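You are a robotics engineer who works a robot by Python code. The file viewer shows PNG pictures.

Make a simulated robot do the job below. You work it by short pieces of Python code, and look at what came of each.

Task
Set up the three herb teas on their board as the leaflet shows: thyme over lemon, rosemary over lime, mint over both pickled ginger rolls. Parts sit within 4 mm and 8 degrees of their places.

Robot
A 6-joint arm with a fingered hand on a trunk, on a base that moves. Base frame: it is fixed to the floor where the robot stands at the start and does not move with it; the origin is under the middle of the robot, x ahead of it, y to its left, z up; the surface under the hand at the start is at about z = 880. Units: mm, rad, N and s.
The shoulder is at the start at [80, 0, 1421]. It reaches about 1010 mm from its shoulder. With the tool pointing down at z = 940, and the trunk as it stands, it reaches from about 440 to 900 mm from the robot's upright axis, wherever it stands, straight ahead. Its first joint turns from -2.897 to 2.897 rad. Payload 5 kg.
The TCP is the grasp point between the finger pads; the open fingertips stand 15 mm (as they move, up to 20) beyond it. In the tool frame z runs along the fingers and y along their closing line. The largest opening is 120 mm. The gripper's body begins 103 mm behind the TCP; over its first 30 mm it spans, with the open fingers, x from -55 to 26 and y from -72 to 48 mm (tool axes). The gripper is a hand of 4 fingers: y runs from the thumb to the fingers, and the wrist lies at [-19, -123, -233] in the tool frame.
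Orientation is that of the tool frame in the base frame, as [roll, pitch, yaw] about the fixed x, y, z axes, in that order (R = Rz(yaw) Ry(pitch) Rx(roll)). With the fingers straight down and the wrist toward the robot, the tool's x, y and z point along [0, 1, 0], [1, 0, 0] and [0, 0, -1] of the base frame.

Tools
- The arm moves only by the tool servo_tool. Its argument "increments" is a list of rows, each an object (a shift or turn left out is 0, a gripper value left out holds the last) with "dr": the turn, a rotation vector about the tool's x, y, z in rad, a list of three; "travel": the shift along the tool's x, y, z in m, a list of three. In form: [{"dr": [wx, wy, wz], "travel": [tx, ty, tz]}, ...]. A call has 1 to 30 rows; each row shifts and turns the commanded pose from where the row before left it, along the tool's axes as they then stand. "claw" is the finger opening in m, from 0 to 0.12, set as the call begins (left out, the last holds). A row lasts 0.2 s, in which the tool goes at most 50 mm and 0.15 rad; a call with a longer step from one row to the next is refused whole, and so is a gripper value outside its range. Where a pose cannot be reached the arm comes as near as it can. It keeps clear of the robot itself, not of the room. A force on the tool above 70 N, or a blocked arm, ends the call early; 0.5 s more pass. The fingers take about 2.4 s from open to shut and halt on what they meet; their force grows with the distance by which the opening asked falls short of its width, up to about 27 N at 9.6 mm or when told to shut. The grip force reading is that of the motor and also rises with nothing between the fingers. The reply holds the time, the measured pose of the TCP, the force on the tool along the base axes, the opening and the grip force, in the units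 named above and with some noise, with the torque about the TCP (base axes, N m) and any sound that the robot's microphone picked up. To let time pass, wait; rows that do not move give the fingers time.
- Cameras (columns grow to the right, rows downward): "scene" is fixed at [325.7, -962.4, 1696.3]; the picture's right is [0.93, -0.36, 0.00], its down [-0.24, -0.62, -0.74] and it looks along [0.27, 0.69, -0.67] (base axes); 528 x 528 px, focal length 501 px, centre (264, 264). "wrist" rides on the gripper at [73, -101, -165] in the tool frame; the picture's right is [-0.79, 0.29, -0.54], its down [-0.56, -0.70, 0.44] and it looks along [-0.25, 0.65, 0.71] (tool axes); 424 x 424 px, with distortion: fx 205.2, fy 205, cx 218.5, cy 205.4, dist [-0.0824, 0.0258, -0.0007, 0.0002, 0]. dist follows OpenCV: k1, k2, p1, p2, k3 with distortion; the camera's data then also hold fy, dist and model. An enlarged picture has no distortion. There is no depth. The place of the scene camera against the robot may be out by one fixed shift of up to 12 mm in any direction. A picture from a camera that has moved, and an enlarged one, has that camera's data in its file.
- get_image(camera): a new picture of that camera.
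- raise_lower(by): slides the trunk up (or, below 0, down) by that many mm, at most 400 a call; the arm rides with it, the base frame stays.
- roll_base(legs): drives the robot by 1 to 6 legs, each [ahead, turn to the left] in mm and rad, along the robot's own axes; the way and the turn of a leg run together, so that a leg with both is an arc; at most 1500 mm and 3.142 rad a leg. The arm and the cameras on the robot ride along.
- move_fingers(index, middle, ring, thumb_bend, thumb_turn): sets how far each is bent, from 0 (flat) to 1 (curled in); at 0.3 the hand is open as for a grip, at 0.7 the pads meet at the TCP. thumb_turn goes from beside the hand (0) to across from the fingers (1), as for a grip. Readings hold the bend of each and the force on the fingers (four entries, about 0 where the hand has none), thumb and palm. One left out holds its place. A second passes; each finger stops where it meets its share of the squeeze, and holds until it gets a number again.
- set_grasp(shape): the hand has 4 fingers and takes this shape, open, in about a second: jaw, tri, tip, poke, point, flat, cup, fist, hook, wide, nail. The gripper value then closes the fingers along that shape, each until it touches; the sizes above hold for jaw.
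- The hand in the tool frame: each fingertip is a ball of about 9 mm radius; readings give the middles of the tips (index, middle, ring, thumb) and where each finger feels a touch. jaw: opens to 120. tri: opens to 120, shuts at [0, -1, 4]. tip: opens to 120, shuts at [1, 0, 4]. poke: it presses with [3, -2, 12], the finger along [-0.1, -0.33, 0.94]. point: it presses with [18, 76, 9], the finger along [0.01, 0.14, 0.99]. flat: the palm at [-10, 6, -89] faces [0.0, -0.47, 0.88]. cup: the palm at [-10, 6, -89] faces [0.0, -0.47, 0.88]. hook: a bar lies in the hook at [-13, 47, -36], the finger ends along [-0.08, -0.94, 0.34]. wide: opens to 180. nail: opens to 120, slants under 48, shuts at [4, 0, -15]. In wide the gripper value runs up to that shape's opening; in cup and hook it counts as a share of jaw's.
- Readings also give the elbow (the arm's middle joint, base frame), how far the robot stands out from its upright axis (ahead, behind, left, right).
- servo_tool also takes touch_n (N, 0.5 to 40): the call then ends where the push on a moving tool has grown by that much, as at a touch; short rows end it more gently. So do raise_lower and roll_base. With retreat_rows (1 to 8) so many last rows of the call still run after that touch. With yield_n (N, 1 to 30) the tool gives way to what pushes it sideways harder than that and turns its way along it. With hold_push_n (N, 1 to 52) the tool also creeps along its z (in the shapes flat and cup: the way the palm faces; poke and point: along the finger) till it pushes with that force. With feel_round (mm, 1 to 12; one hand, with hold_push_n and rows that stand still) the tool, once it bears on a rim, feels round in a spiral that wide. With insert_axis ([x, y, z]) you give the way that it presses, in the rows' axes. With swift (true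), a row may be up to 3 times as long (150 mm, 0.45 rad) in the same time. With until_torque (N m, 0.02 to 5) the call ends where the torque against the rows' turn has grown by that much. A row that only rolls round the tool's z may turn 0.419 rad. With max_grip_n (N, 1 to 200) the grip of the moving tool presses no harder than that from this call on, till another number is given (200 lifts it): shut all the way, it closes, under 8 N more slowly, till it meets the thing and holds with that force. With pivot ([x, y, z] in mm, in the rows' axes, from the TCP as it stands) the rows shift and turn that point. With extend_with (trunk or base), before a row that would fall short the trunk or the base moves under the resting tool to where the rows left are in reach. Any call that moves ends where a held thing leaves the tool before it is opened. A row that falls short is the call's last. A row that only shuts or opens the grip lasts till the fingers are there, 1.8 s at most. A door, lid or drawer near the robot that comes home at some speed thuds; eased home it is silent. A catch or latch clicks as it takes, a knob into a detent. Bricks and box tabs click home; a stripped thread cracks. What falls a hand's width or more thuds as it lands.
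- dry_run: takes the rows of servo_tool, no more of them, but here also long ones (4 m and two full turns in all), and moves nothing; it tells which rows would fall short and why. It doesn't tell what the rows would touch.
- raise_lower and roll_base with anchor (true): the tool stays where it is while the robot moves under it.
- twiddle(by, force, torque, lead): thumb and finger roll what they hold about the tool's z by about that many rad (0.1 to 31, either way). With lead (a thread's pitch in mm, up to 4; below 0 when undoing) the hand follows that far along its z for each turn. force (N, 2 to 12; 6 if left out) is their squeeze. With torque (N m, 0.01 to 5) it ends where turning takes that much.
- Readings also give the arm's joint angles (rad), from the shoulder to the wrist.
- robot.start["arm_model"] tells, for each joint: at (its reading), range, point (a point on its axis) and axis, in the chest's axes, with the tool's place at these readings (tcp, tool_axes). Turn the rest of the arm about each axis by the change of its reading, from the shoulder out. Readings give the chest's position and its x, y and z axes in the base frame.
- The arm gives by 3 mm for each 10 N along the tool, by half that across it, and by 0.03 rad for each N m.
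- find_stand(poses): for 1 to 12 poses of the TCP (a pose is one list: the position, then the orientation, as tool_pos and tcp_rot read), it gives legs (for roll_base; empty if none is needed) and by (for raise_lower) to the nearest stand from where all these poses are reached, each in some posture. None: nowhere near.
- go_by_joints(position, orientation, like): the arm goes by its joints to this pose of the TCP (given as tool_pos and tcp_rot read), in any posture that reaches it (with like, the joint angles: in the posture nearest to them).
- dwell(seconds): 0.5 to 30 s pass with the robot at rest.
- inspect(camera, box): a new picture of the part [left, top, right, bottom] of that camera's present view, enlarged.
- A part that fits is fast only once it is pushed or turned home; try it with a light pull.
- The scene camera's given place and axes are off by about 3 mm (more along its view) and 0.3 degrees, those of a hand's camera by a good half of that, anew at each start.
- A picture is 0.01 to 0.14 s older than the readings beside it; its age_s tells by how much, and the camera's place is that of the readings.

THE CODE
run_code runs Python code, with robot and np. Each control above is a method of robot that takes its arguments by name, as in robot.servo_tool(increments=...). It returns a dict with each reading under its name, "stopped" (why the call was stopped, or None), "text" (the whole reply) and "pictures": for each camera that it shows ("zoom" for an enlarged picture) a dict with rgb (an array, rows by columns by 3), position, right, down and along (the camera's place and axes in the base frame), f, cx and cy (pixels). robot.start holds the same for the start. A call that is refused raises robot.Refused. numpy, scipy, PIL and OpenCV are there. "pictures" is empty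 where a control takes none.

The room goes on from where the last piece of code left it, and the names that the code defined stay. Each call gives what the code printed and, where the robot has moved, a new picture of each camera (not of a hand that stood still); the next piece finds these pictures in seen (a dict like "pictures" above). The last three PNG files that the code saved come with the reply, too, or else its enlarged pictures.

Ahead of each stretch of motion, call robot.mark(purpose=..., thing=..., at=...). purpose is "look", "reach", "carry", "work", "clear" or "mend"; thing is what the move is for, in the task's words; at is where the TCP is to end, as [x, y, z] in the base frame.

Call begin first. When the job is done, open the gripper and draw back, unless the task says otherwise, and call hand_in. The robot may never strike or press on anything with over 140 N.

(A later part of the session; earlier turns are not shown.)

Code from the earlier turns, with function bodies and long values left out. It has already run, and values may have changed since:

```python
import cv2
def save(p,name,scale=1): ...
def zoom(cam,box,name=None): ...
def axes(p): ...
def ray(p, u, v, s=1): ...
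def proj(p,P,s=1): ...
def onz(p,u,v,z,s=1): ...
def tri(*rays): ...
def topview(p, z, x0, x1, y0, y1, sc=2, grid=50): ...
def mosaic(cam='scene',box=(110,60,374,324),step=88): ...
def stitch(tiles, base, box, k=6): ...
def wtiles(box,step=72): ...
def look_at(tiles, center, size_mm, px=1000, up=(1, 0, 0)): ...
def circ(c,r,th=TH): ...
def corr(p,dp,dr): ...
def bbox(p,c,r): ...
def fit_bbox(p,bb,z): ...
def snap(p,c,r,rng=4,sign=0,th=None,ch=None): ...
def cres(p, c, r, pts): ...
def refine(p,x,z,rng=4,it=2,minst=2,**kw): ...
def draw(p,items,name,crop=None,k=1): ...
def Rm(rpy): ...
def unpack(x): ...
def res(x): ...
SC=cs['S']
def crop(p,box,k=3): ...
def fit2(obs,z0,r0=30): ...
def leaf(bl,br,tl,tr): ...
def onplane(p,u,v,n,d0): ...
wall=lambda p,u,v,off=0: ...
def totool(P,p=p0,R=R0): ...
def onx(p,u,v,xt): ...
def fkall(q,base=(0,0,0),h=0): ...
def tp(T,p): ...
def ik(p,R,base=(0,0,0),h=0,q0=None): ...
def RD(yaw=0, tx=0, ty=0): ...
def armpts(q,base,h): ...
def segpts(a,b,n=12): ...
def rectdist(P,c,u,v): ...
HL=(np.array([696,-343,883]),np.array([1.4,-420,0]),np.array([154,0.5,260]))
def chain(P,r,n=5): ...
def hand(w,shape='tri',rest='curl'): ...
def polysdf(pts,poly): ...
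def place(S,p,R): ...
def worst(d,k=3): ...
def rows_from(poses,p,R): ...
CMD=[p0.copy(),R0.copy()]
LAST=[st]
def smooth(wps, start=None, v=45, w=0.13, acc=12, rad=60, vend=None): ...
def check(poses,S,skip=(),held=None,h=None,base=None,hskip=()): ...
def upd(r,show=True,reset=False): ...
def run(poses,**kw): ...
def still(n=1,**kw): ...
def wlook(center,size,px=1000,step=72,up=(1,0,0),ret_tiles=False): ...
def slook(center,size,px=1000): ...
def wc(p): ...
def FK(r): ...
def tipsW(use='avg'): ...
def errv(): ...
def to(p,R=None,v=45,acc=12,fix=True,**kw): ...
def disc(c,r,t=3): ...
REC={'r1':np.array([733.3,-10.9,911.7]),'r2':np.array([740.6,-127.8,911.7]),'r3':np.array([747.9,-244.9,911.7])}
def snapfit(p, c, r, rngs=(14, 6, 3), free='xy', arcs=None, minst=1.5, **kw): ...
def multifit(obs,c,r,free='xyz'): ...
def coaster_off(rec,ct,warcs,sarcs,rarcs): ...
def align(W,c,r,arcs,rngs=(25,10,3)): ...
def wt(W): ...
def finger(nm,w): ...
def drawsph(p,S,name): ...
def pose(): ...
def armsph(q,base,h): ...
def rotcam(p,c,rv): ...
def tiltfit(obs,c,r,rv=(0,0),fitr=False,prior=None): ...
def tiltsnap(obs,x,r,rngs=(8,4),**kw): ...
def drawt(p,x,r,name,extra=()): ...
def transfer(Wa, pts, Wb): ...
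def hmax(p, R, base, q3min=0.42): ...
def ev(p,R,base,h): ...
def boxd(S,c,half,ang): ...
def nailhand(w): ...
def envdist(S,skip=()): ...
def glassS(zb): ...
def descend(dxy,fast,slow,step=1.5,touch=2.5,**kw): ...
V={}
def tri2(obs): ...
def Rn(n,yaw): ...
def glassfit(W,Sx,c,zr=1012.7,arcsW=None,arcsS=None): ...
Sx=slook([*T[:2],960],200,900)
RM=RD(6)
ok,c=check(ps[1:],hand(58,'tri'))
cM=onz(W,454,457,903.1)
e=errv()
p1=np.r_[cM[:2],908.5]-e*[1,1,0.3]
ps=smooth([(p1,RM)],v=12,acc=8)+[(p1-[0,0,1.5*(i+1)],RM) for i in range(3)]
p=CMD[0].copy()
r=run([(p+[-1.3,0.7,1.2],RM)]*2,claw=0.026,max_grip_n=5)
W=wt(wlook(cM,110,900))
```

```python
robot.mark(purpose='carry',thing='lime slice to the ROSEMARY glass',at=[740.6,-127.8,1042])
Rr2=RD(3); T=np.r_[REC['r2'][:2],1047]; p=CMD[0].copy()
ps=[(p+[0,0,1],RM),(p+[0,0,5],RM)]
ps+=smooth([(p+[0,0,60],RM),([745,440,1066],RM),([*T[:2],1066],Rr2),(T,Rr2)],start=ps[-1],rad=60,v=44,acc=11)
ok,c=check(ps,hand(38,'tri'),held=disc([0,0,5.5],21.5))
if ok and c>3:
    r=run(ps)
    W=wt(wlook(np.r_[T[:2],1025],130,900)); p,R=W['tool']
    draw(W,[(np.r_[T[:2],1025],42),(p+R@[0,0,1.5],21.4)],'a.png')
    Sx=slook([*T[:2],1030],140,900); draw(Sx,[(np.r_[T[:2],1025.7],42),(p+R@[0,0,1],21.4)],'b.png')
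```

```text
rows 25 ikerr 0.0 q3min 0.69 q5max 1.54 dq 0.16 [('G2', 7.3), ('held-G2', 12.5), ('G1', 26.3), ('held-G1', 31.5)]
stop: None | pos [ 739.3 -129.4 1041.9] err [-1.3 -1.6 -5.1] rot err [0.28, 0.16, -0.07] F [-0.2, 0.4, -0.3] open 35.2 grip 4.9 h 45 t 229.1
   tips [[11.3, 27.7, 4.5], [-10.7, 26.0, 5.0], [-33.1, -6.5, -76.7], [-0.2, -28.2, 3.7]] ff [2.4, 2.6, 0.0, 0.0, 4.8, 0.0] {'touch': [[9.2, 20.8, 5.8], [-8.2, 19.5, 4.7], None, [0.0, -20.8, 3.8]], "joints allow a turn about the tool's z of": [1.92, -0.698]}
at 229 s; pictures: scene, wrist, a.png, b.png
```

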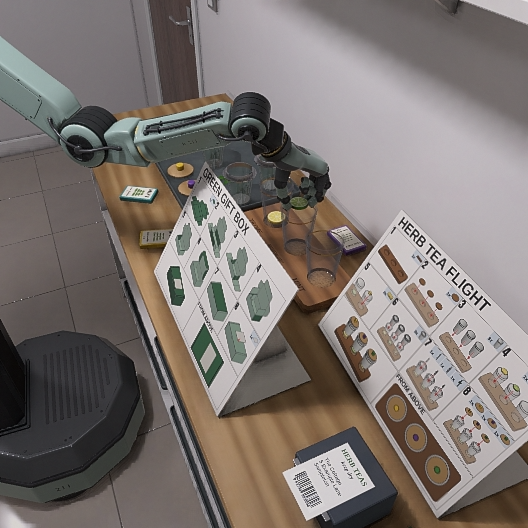

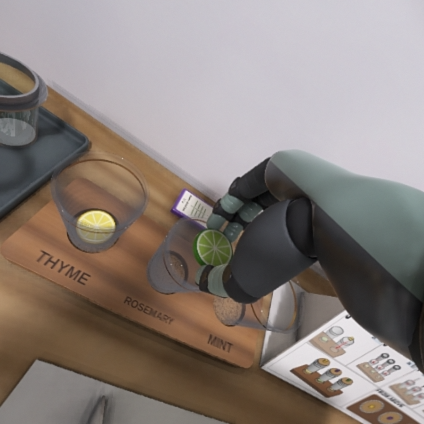

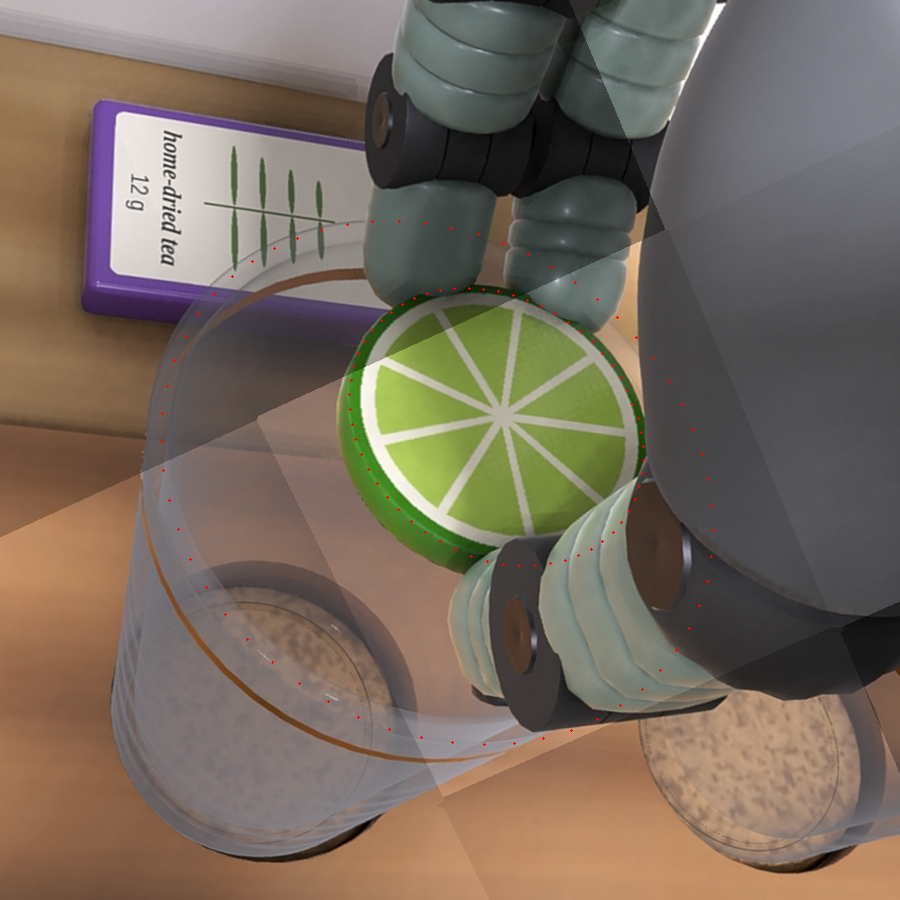

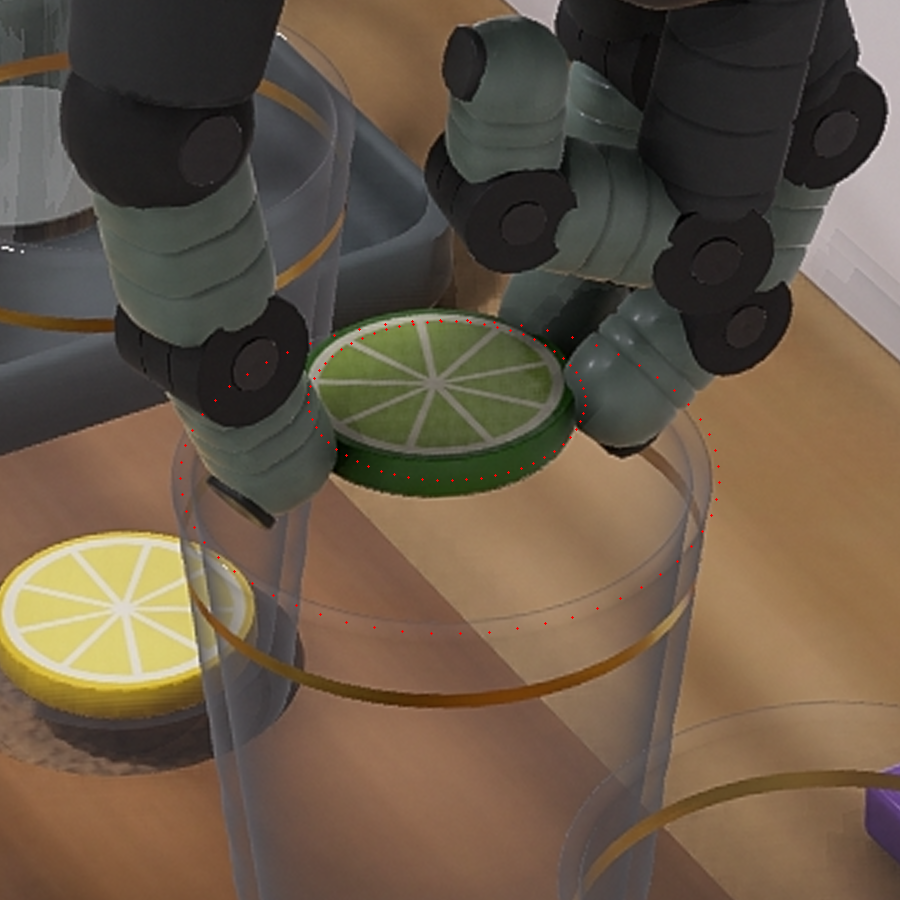

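```python
Aw=[(502,416),(517,310),(590,358),(627,434),(601,502),(528,533),(441,512),(382,441),(387,361),(440,313)]
As=[(434,383),(550,369),(547,413),(491,442),(411,446),(345,421),(322,382),(353,343),(425,323),(503,332)]
X=[tri2([(W,a),(Sx,b)]) for a,b in zip(Aw,As)]; print([e for x,e in X])
X=np.array([x for x,e in X]); cc=X[1:].mean(0); u,s,vt=np.linalg.svd(X-cc); nn=vt[2]*np.sign(vt[2][2]); print(cc,nn.round(3).tolist(),np.degrees(np.arccos(nn[2])),np.linalg.norm(X[1:]-cc,axis=1))
print(snapfit(Sx,[*T[:2],1012.7],41,rngs=(14,8),arcs=[(190,310)])[::2])
print(snapfit(W,[*T[:2],1012.0],41,rngs=(14,8),arcs=[(20,170)])[::2])
```

```text
[0.1, 0.1, 0.1, 0.0, 0.1, 0.1, 0.0, 0.0, 0.1, 0.3]
[ 738.3 -128.5 1043.4] [0.025, 0.02, 0.999] 1.8726286006775896 [18.2 18.1 18.  17.5 17.6 18.1 18.  17.2 17.6]
(array([ 739.8, -126.3, 1012.7,   41. ]), (76, 80, 0.37))
(array([ 740.9, -125.9, 1012. ,   41. ]), (43, 100, 0.69))
at 229 s; pictures: none, as the robot has not moved
```

```python
p=CMD[0].copy(); R=CMD[1].copy(); p0_=np.array(LAST[0]['tool_pos'])
d=np.array([1.0,1.3,-0.3])
r=run([(p+d,R)])
mv=np.array(r['tool_pos'])-p0_; print('moved',mv)
if np.linalg.norm(mv[:2]-[1.7,2.2])<2.2 and r['tool_pos'][2]>1040:
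    robot.mark(purpose='clear',thing='lime slice in the ROSEMARY glass',at=[740.6,-127.8,1042])
    r=still(3,claw=0.045)
    W=wt(wlook(np.r_[T[:2],915],100,900)); save(W,'a.png')
    Sx=slook([*T[:2],960],200,900); save(Sx,'b.png')
```

```text
stop: None | pos [ 739.7 -127.4 1041.7] err [-1.9 -0.9 -5. ] rot err [0.17, 0.04, -0.07] F [0.4, 0.3, 0.0] open 35.2 grip 4.7 h 45 t 229.8
   tips [[11.3, 27.7, 4.5], [-10.7, 26.0, 5.0], [-33.1, -6.5, -76.7], [-0.2, -28.2, 3.7]] ff [2.5, 2.7, 0.0, 0.0, 4.8, 0.1] {'touch': [[8.9, 21.0, 4.7], [-7.8, 20.1, 5.0], None, [0.2, -21.3, 4.2]], "joints allow a turn about the tool's z of": [1.92, -0.698]}
moved [ 0.4  2.  -0.2]
stop: None | pos [ 739.7 -127.5 1041.9] err [-1.9 -1.  -4.8] rot err [0.17, 0.04, -0.07] F [0.2, -0.4, 0.6] open 43.2 grip 0.0 h 45 t 231.5
   tips [[10.8, 31.1, 4.8], [-10.2, 32.5, 4.5], [-33.6, -9.3, -65.9], [-0.8, -32.5, 4.1]] ff [0.0, 0.0, 0.0, 0.0, 0.0, 0.0] {'mean force': [-0.1, -0.17, -0.1], "joints allow a turn about the tool's z of": [1.92, -0.698]}
at 232 s; pictures: scene, wrist, a.png, b.png
```

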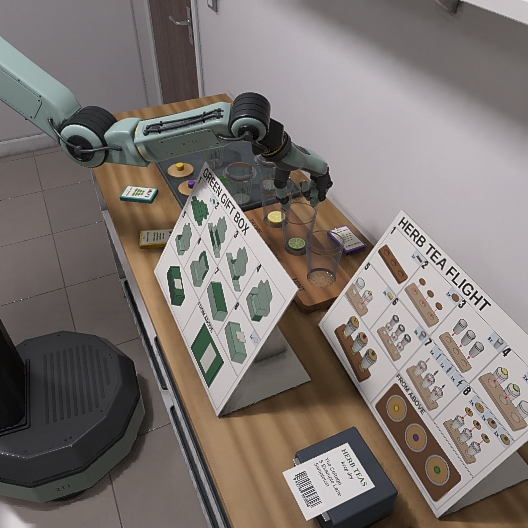

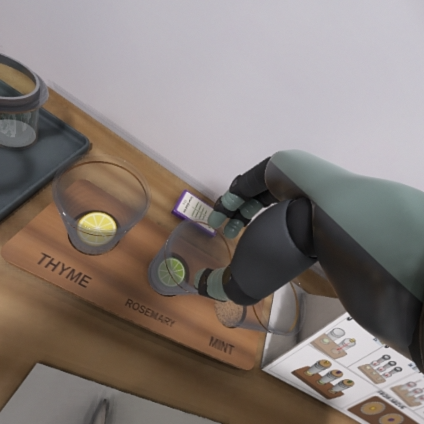

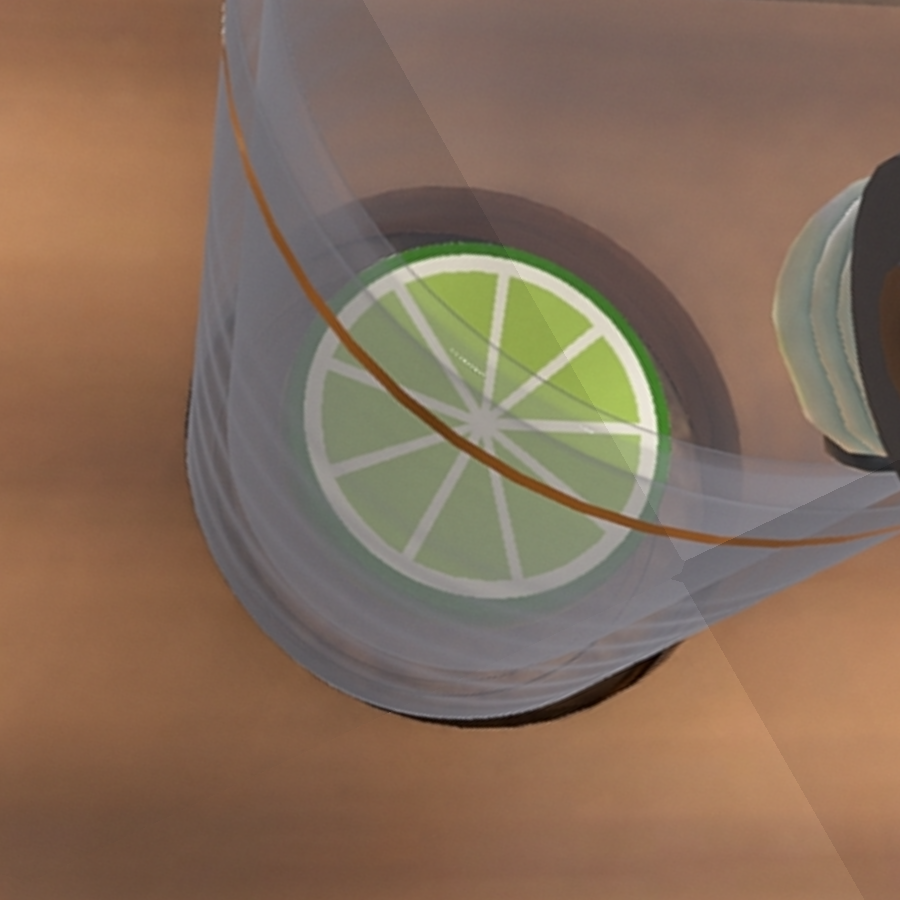

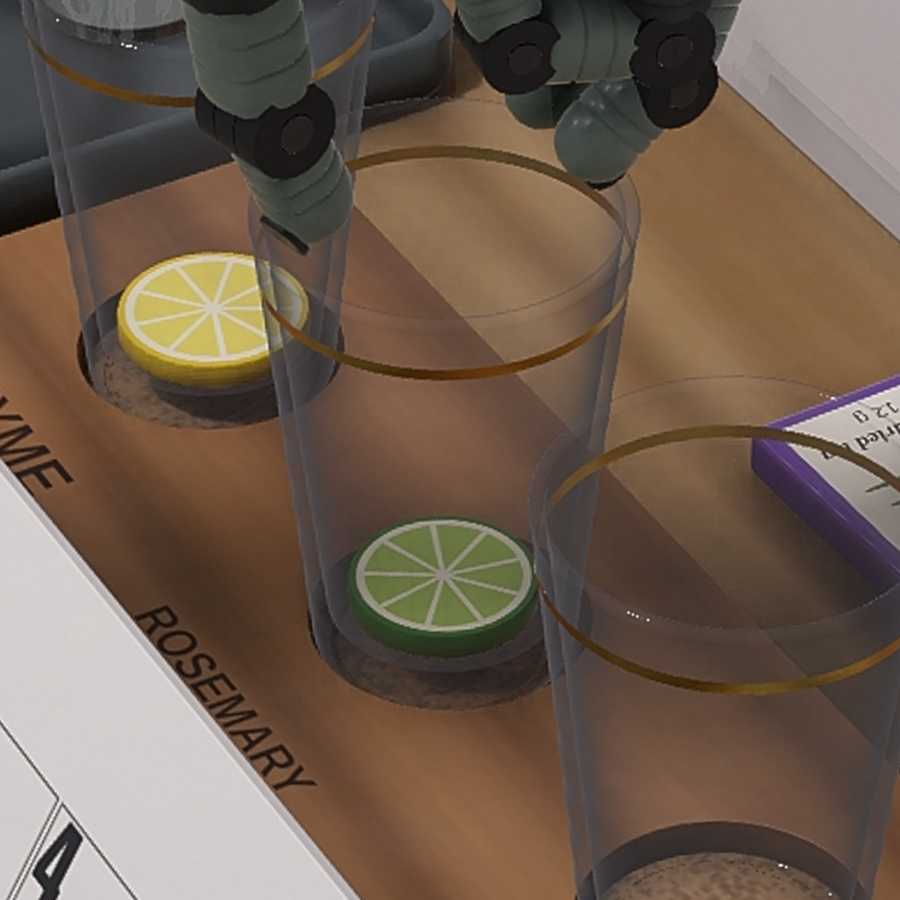

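```python
z=zoom('scene',[338,272,400,334]); im=cv2.resize(z['rgb'],(1000,1000),interpolation=cv2.INTER_CUBIC); save(im,'a.png')
V['gin1'].append(V['lemon'][4]) if False else None
save(np.hstack([v['rgb'] for v in V['gin1'][:2]]),'b.png'); save(np.hstack([v['rgb'] for v in V['gin2'][:2]]),'c.png')
```

```text
at 232 s; pictures: a.png, b.png, c.png
```

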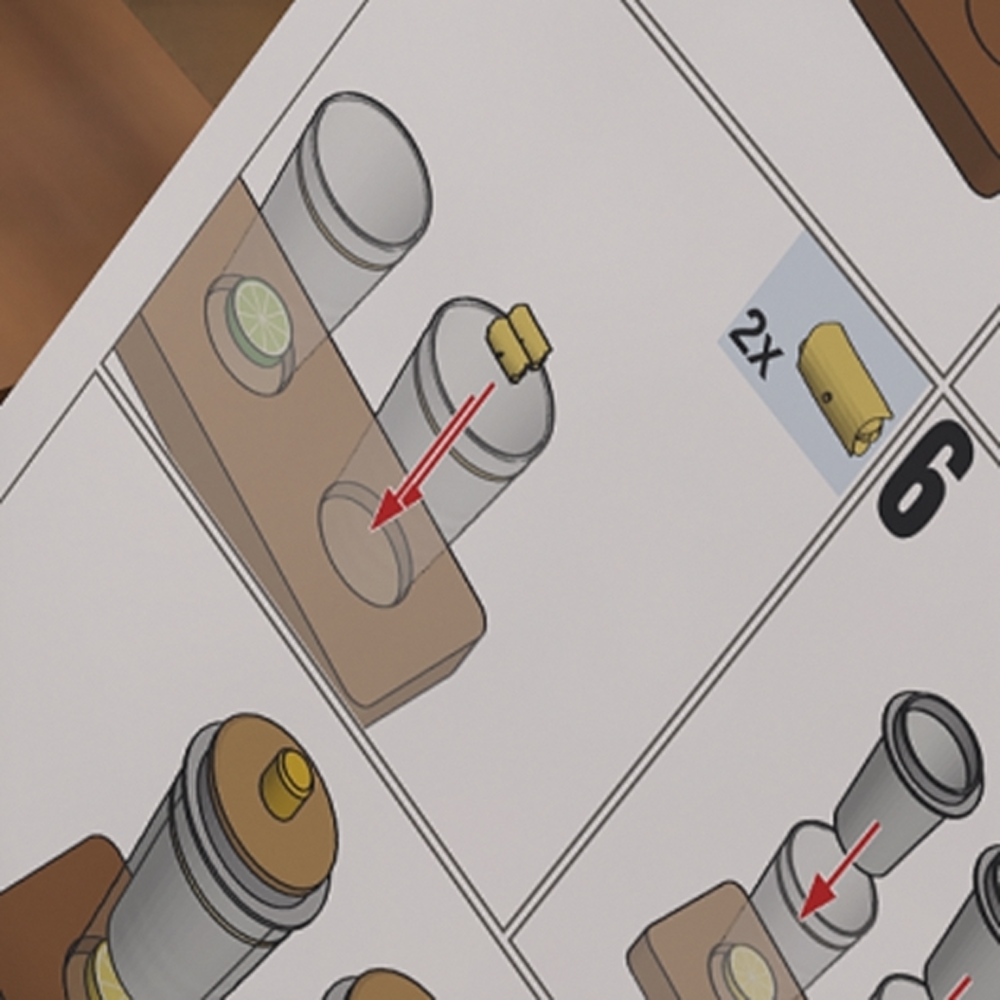

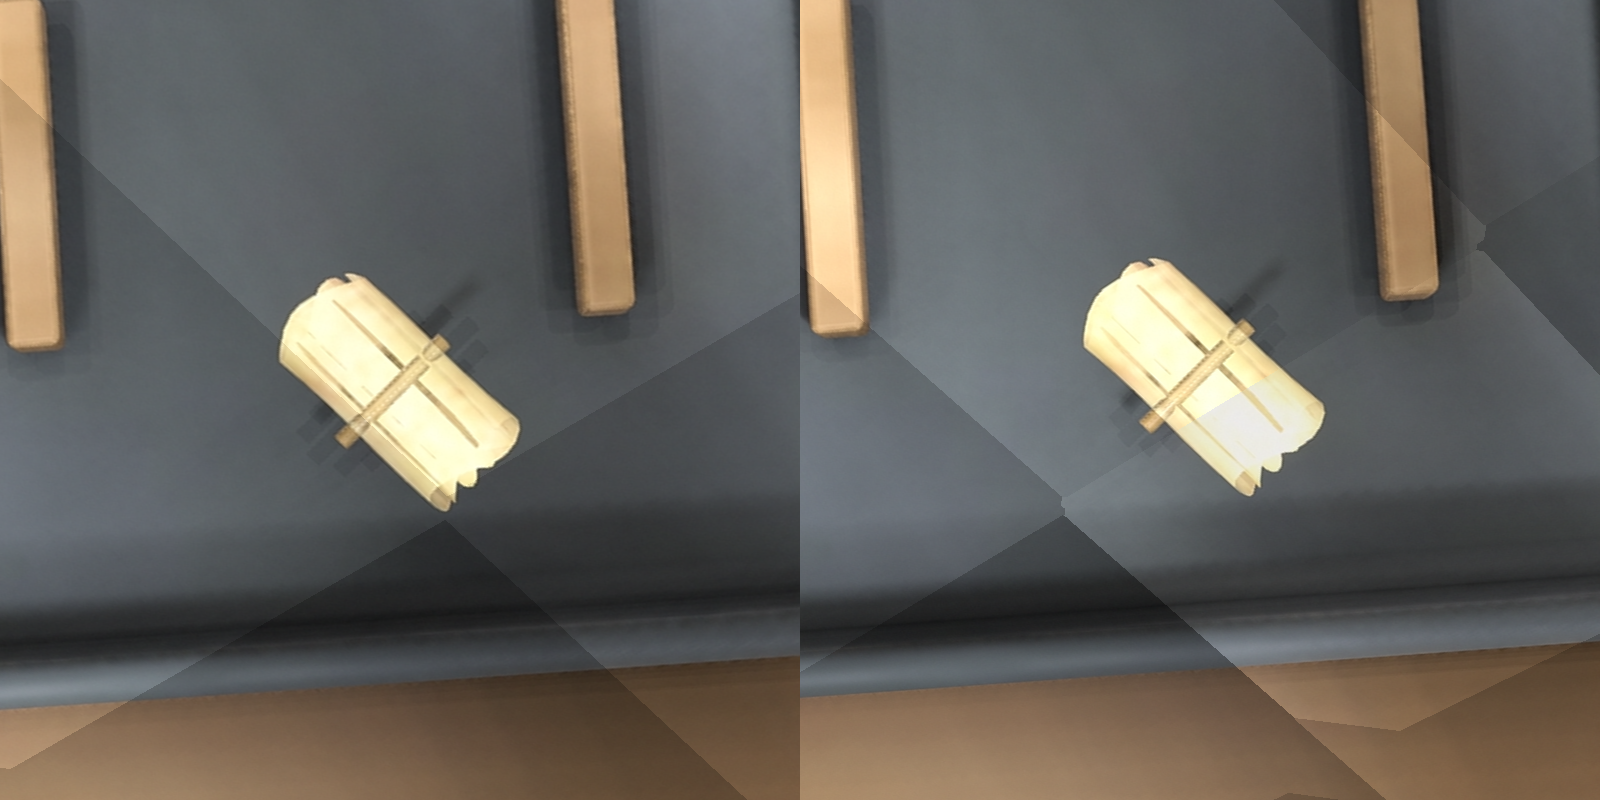

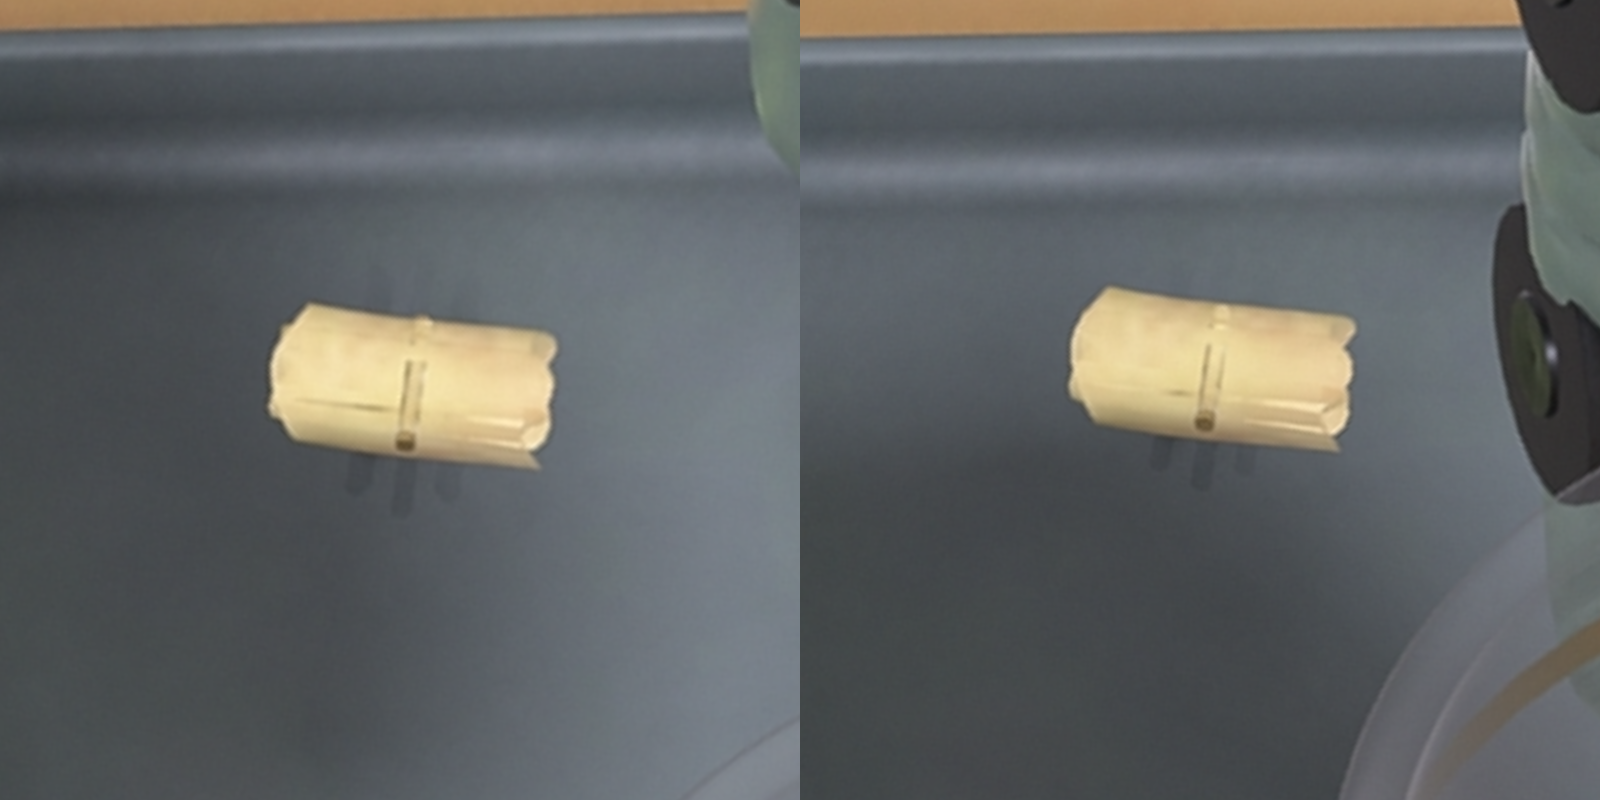

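```python
zc_=corr(zoom('scene',[338,272,400,334]),*SC)
o,a,b=HL; ua=a/np.linalg.norm(a); ub=b/np.linalg.norm(b)
gx,gy=np.meshgrid(np.linspace(0,115,1000),np.linspace(215,100,1000))
Pp=o+gx[...,None]*ua+gy[...,None]*ub
uv=proj(zc_,Pp.reshape(-1,3)).reshape(1000,1000,2).astype(np.float32)
save(cv2.remap(zc_['rgb'],uv[...,0],uv[...,1],cv2.INTER_CUBIC),'a.png')
print('gin2 pick near end',tri2([(V['gin2'][0],(405,442)),(V['gin2'][1],(405,421))]))
print('gin1 pick ends',tri2([(V['gin1'][0],(342,441)),(V['gin1'][1],(347,425))]),tri2([(V['gin1'][0],(445,339)),(V['gin1'][1],(449,324))]))
for z_ in (893,895):
  print(z_,[onz(V['gin2'][0],*u,z_) for u in [(405,442),(424,322),(272,365),(552,400)]])
  print(z_,[onz(V['gin1'][0],*u,z_) for u in [(342,441),(445,339),(312,298),(485,472)]])
print('rail ends',[onz(V['gin1'][0],*u,894) for u in [(580,310),(632,308),(560,20),(8,350),(58,345)]])
print('tray',[onz(V['gin1'][0],*u,z_) for u,z_ in [((400,505),887),((400,610),890),((400,635),901),((400,678),901)]])
```

```text
gin2 pick near end (array([781.5, 487. , 895.1]), 0.3)
gin1 pick ends (array([536.7, 493.9, 755.7]), 0.1) (array([545.6, 481.1, 849.5]), 0.1)
893 [array([783.2, 486.6, 893. ]), array([799.1, 484.7, 893. ]), array([793. , 500.1, 893. ]), array([789. , 471.9, 893. ])]
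893 [array([530.3, 494.4, 893. ]), array([541.9, 482.7, 893. ]), array([546.5, 497.8, 893. ]), array([526.9, 478.2, 893. ])]
895 [array([781.5, 486.7, 895. ]), array([797.4, 484.8, 895. ]), array([791.2, 500. , 895. ]), array([787.3, 472. , 895. ])]
895 [array([530.2, 494.4, 895. ]), array([541.8, 482.8, 895. ]), array([546.4, 497.8, 895. ]), array([526.8, 478.3, 895. ])]
rail ends [array([545.2, 467.5, 894. ]), array([545.4, 461.6, 894. ]), array([578.3, 469.7, 894. ]), array([540.5, 532. , 894. ]), array([541. , 526.4, 894. ])]
tray [array([523.3, 487.7, 887. ]), array([511.3, 487.7, 890. ]), array([508.7, 488. , 901. ]), array([504., 488., 901.])]
at 232 s; pictures: a.png
```

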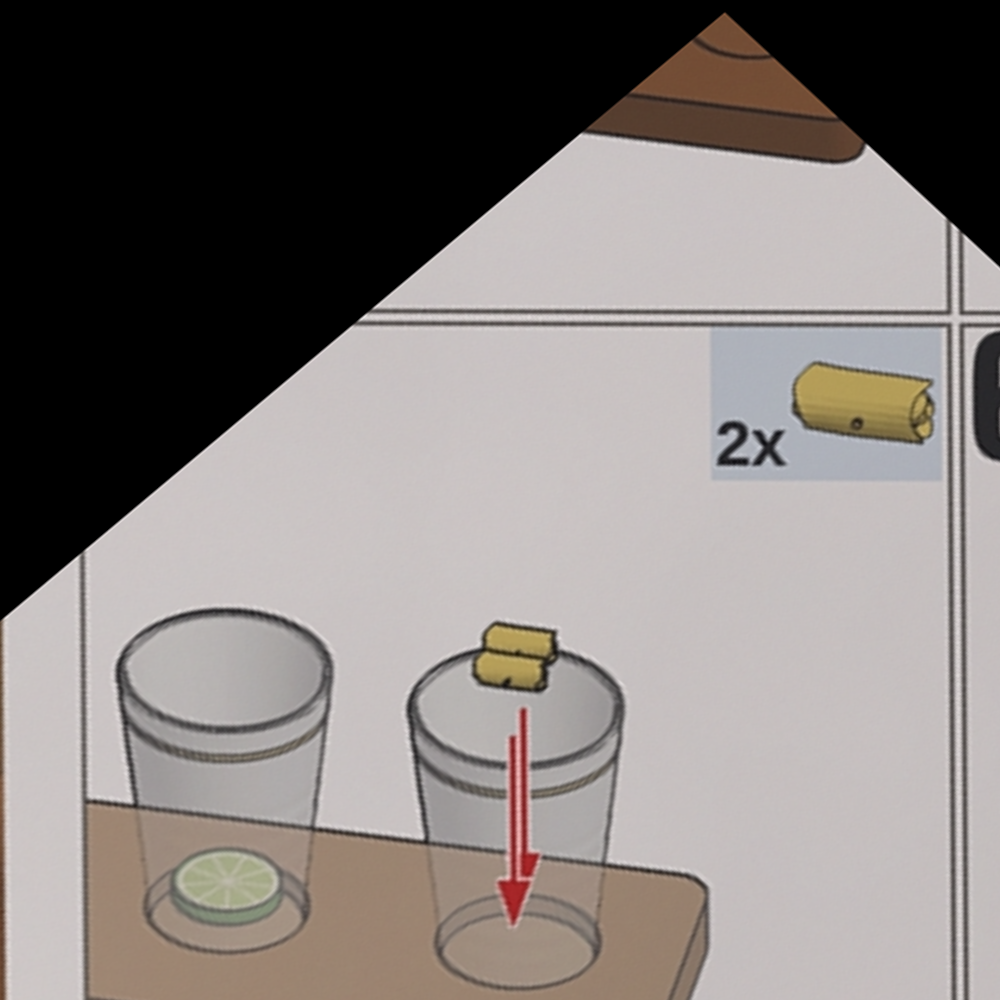

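```python
cG=np.array([790.3,485.9,894]); RG=RD(-7.5)
ps=smooth([([*CMD[0][:2],1070],CMD[1]),([780,370,1055],RG),([*cG[:2],975],RG),([*cG[:2],927],RG)],rad=60)
ok,c=check(ps[1:],hand(44,'tri'))
if ok and c>3:
    robot.mark(purpose='reach',thing='first pickled ginger roll',at=[790,486,902])
    run(ps,claw=0.027)
    W=wt(wlook(cG,110,900)); V['gin2'].append(W); draw(W,[(cG+14*RG[:,0],0),(cG-14*RG[:,0],0),(cG+8.2*RG[:,1],0),(cG-8.2*RG[:,1],0)],'a.png')
    Sx=slook(cG+[0,0,40],200,900); save(Sx,'b.png')
```

```text
rows 19 ikerr 0.0 q3min 0.80 q5max 1.49 dq 0.15 [('G1', 27.1), ('G2', 29.4), ('wall', 33.2), ('arm-gift', 58.8)]
stop: None | pos [788.6 486.7 924.8] err [-1.7  0.8 -2.2] rot err [0.15, 0.25, 0.12] F [-0.3, -0.4, 0.4] open 25.4 grip 0.1 h 45 t 235.9
   tips [[10.9, 22.1, 4.0], [-11.2, 23.6, 6.1], [-32.5, -8.0, -64.9], [-0.4, -24.5, 3.7]] ff [0.0, 0.0, 0.0, 0.0, 0.0, 0.2] {"joints allow a turn about the tool's z of": [0.349, -1.047]}
at 236 s; pictures: scene, wrist, a.png, b.png
```

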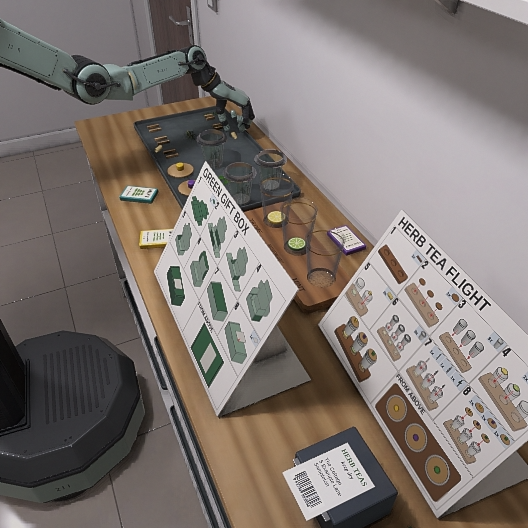

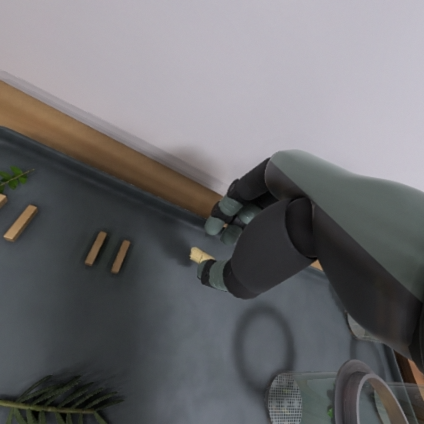

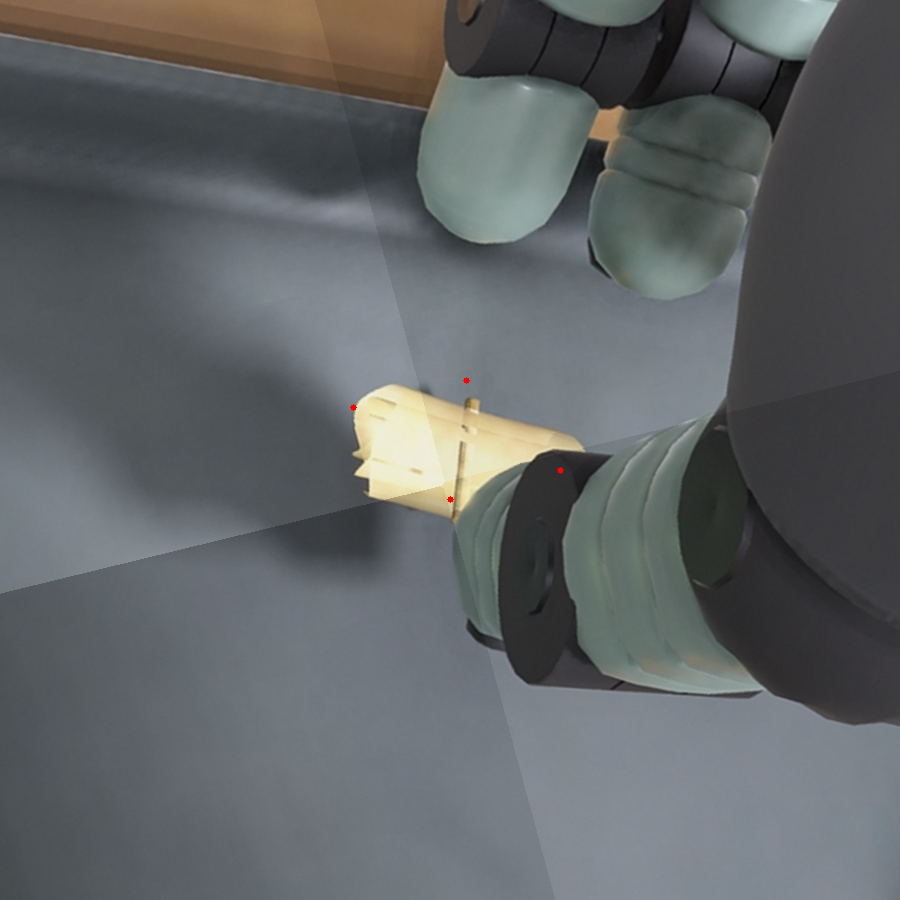

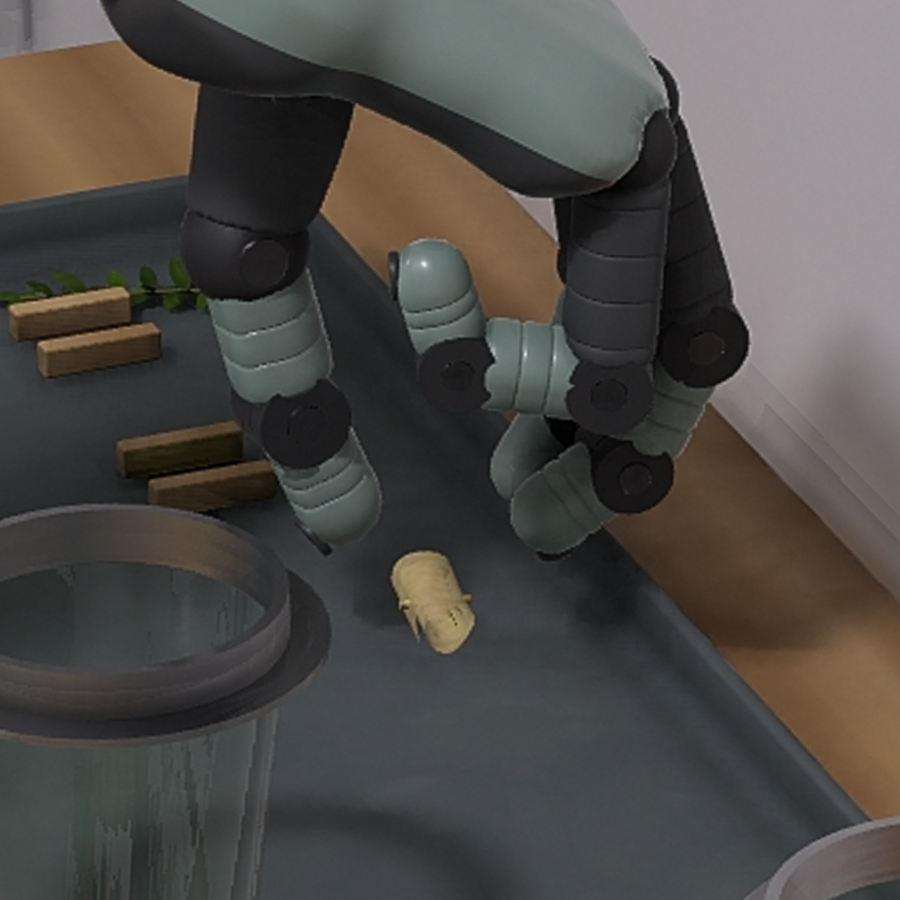

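```python
f1=tri2([(W,(473,402)),(Sx,(470,598))]); f2=tri2([(W,(473,402)),(V['gin2'][0],(424,322)),(V['gin2'][1],(422,311))]); print(f1,f2, onz(W,473,402,894), onz(Sx,403,604,895), onz(Sx,470,598,895))
far=onz(W,473,402,894); cG=far-8.2*RG[:,1]; print(cG)
e=errv(); p1=np.r_[cG[:2],907.5]-[0,0.5,-2]
ps=smooth([(p1,RG)],v=12,acc=8)+[(p1-[0,0,1.5*(i+1)],RG) for i in range(3)]
r=run(ps,touch_n=2.5)
print(totool(cG,np.array(r['tool_pos']),Rm(r['tcp_rot'])))
W=wt(wlook(cG,80,900)); draw(W,[(cG+14*RG[:,0],0),(cG-14*RG[:,0],0),(cG+8.2*RG[:,1],0),(cG-8.2*RG[:,1],0)],'a.png')
```

```text
(array([794.6, 485.1, 896.5]), 0.2) (array([794. , 485.5, 898.3]), 0.7) [795.7 484.  894. ] [780.5 489.8 895. ] [795.7 488.  895. ]
[787.5 485.  894. ]
stop: None | pos [787.3 484.8 904. ] err [-0.2  0.3 -1. ] rot err [0.0, 0.03, 0.12] F [-1.0, -0.3, 2.8] open 25.5 grip 0.1 h 43 t 237.6
   tips [[10.9, 22.1, 4.0], [-10.3, 20.9, 4.7], [-32.5, -8.0, -64.9], [-0.4, -24.5, 3.7]] ff [0.1, 2.2, 0.1, 0.1, 0.0, 0.0] {'touch': [None, [-9.4, 42.9, 2.2], None, None], "joints allow a turn about the tool's z of": [0.349, -1.047]}
[ 0.3  0.2 10. ]
at 238 s; pictures: scene, wrist, a.png
```

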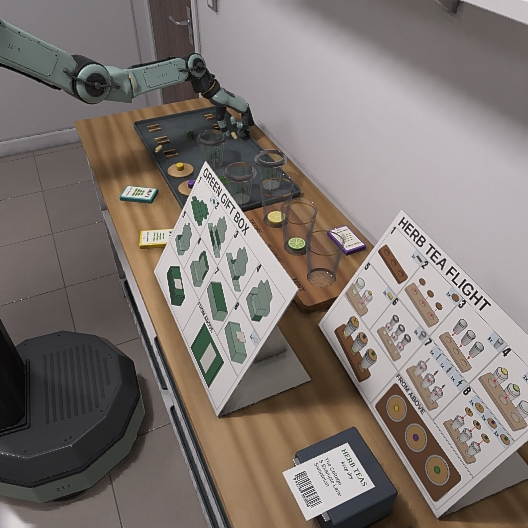

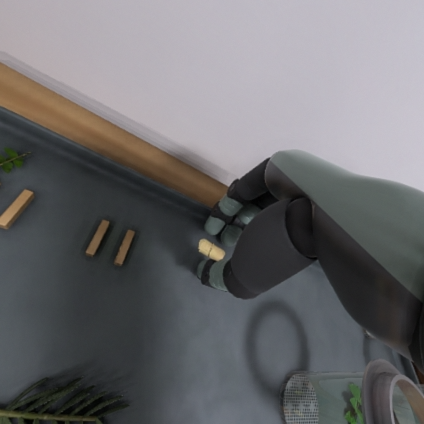

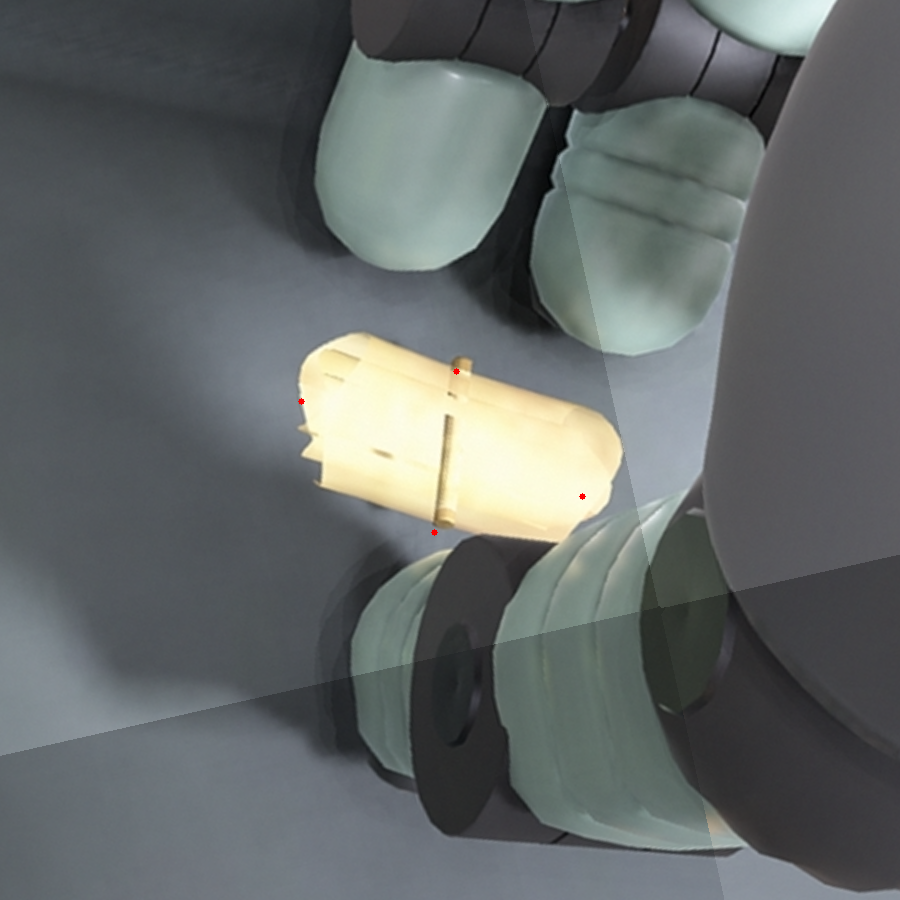

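```python
p=CMD[0].copy()
r=run([(p+[-0.3,0,-0.3],RG),(p+[-0.3,0,-1.2],RG)],claw=0.018,max_grip_n=4)
r=still(1,claw=0.0,max_grip_n=4)
W=wt(wlook(cG,80,900)); draw(W,[(cG+14*RG[:,0],0),(cG-14*RG[:,0],0),(cG+8.2*RG[:,1],0),(cG-8.2*RG[:,1],0)],'a.png')
Sx=slook(cG+[0,0,40],200,900); save(Sx,'b.png')
```

```text
stop: None | pos [785.7 484.7 901.6] err [-1.5  0.2 -2.2] rot err [0.1, 0.31, 0.12] F [-0.1, -0.2, 0.2] open 17.4 grip 0.0 h 44 t 238.7
   tips [[11.3, 18.8, 5.2], [-10.6, 18.1, 5.0], [-33.2, -8.1, -66.1], [-0.3, -19.6, 4.1]] ff [0.0, 0.0, 0.0, 0.1, 0.1, 0.2] {"joints allow a turn about the tool's z of": [0.349, -1.047]}
stop: None | pos [785.7 484.8 901.8] err [-1.5  0.3 -2. ] rot err [0.08, 0.2, 0.12] F [-0.3, -0.3, 0.1] open 11.1 grip 3.9 h 44 t 239.8
   tips [[10.7, 16.3, 5.6], [-10.8, 13.9, 5.0], [-32.7, -8.0, -70.9], [-0.4, -16.1, 3.7]] ff [1.5, 2.4, 0.0, 0.1, 4.2, 0.0] {'mean force': [0.57, 0.02, 0.27], 'touch': [[11.8, 8.5, 5.6], [-9.9, 7.1, 4.5], None, [0.4, -7.4, 5.5]], "joints allow a turn about the tool's z of": [0.349, -1.047]}
at 240 s; pictures: scene, wrist, a.png, b.png
```

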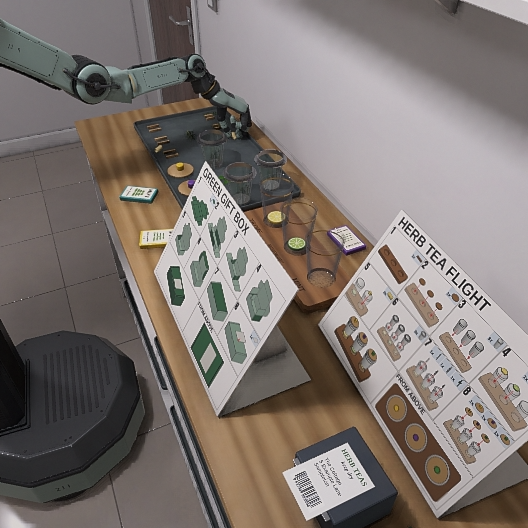

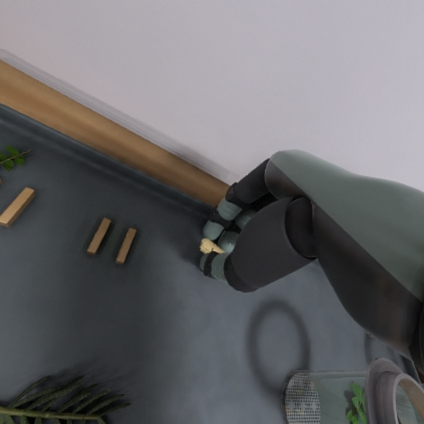

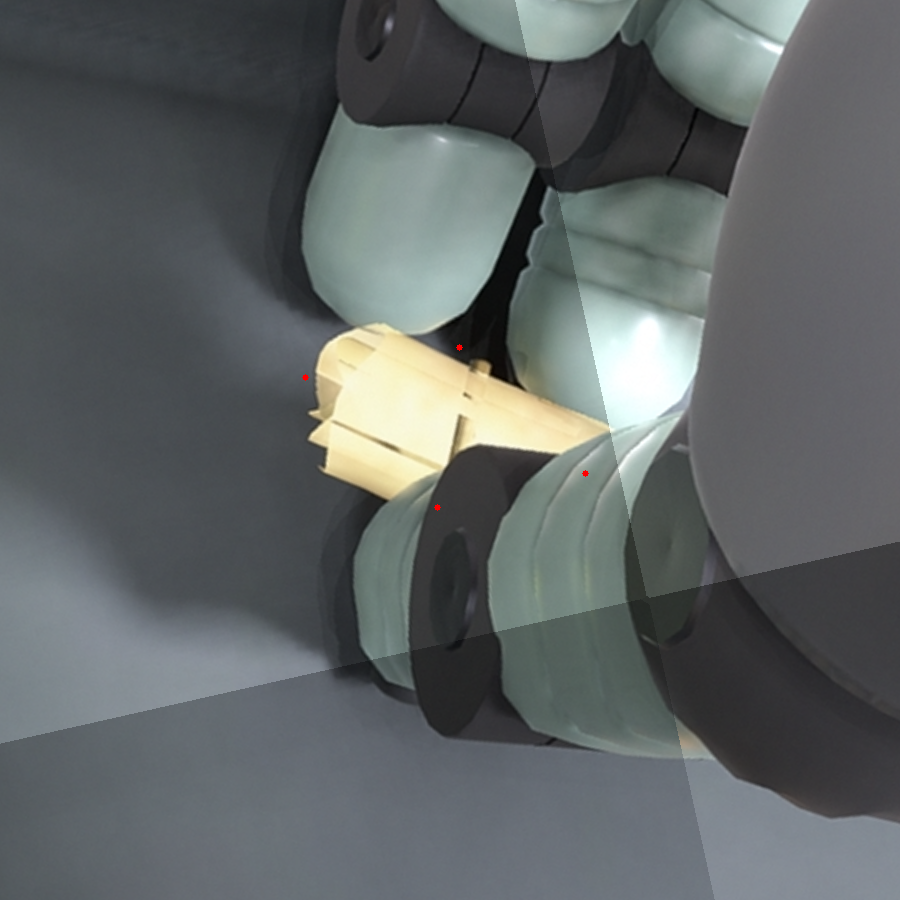

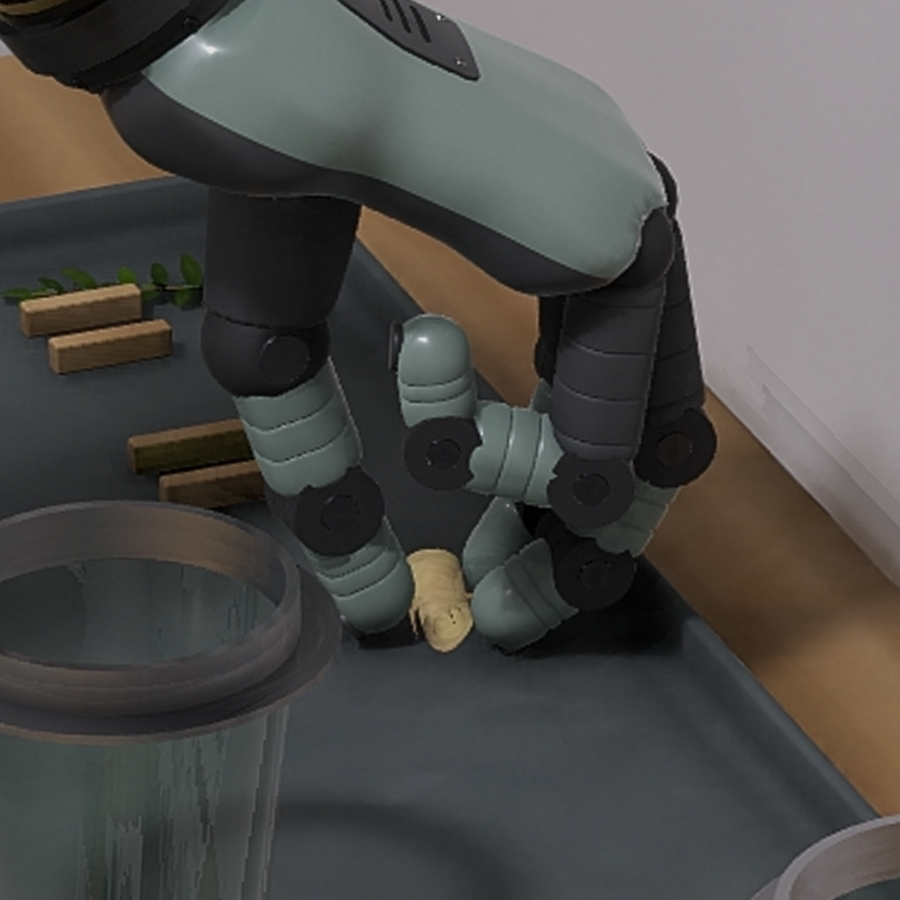

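```python
Sg=slook([*REC['r3'][:2],1010],140,900); vG3=snapfit(Sg,[*REC['r3'][:2],1012.7],41,rngs=(14,8),arcs=[(190,310),(20,130)]); print(vG3[::2])
C3=vG3[0][:2]; ex=np.array([np.cos(np.radians(3.57)),np.sin(np.radians(3.57))])
Rr3=RD(9); T=np.r_[C3-9.7*ex,1046]; p=CMD[0].copy()
ps=[(p+[-0.5,0,2],RG),(p+[-1.5,0,7],RG)]
ps+=smooth([(p+[-10,0,70],RG),([770,370,1066],RD(-3)),([*T[:2],1066],Rr3),(T,Rr3)],start=ps[-1],rad=60,v=45,acc=11)
ok,c=check(ps,hand(14,'tri'),held=np.array([[x,0,6,7] for x in (-8,0,8)]))
if ok and c>3:
    robot.mark(purpose='carry',thing='first pickled ginger roll to the MINT glass',at=[*T[:2].round(),1035])
    r=run(ps)
    W=wt(wlook(np.r_[T[:2],1030],110,900)); p,R=W['tool']
    draw(W,[(np.r_[C3,1025],42),(p+R@[0,0,6],0)],'a.png')
    Sx=slook([*T[:2],1035],130,900); draw(Sx,[(np.r_[C3,1025.7],42),(p+R@[0,0,5],0)],'b.png')
```

```text
(array([ 748.4, -243. , 1012.7,   41. ]), (147, 154, 0.28))
rows 25 ikerr 0.0 q3min 0.38 q5max 1.51 dq 0.21 [('G3', 6.3), ('held-G3', 7.0), ('G2', 26.3), ('G1', 26.3)]
stop: None | pos [ 740.  -242.5 1038.6] err [ 1.2  1.1 -7.4] rot err [0.33, 0.14, -0.11] F [-0.7, 0.0, 0.0] open 9.7 grip 4.3 h 42 t 245.5
   tips [[10.7, 16.3, 5.6], [-10.8, 13.9, 5.0], [-33.0, -7.7, -73.4], [-0.3, -15.5, 4.6]] ff [1.4, 2.1, 0.1, 0.0, 3.3, 0.1] {'touch': [[11.5, 7.8, 6.4], [-9.7, 7.7, 5.6], None, [0.5, -8.1, 5.2]], "joints allow a turn about the tool's z of": [0.0, 0.0]}
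at 245 s; pictures: scene, wrist, a.png, b.png
```

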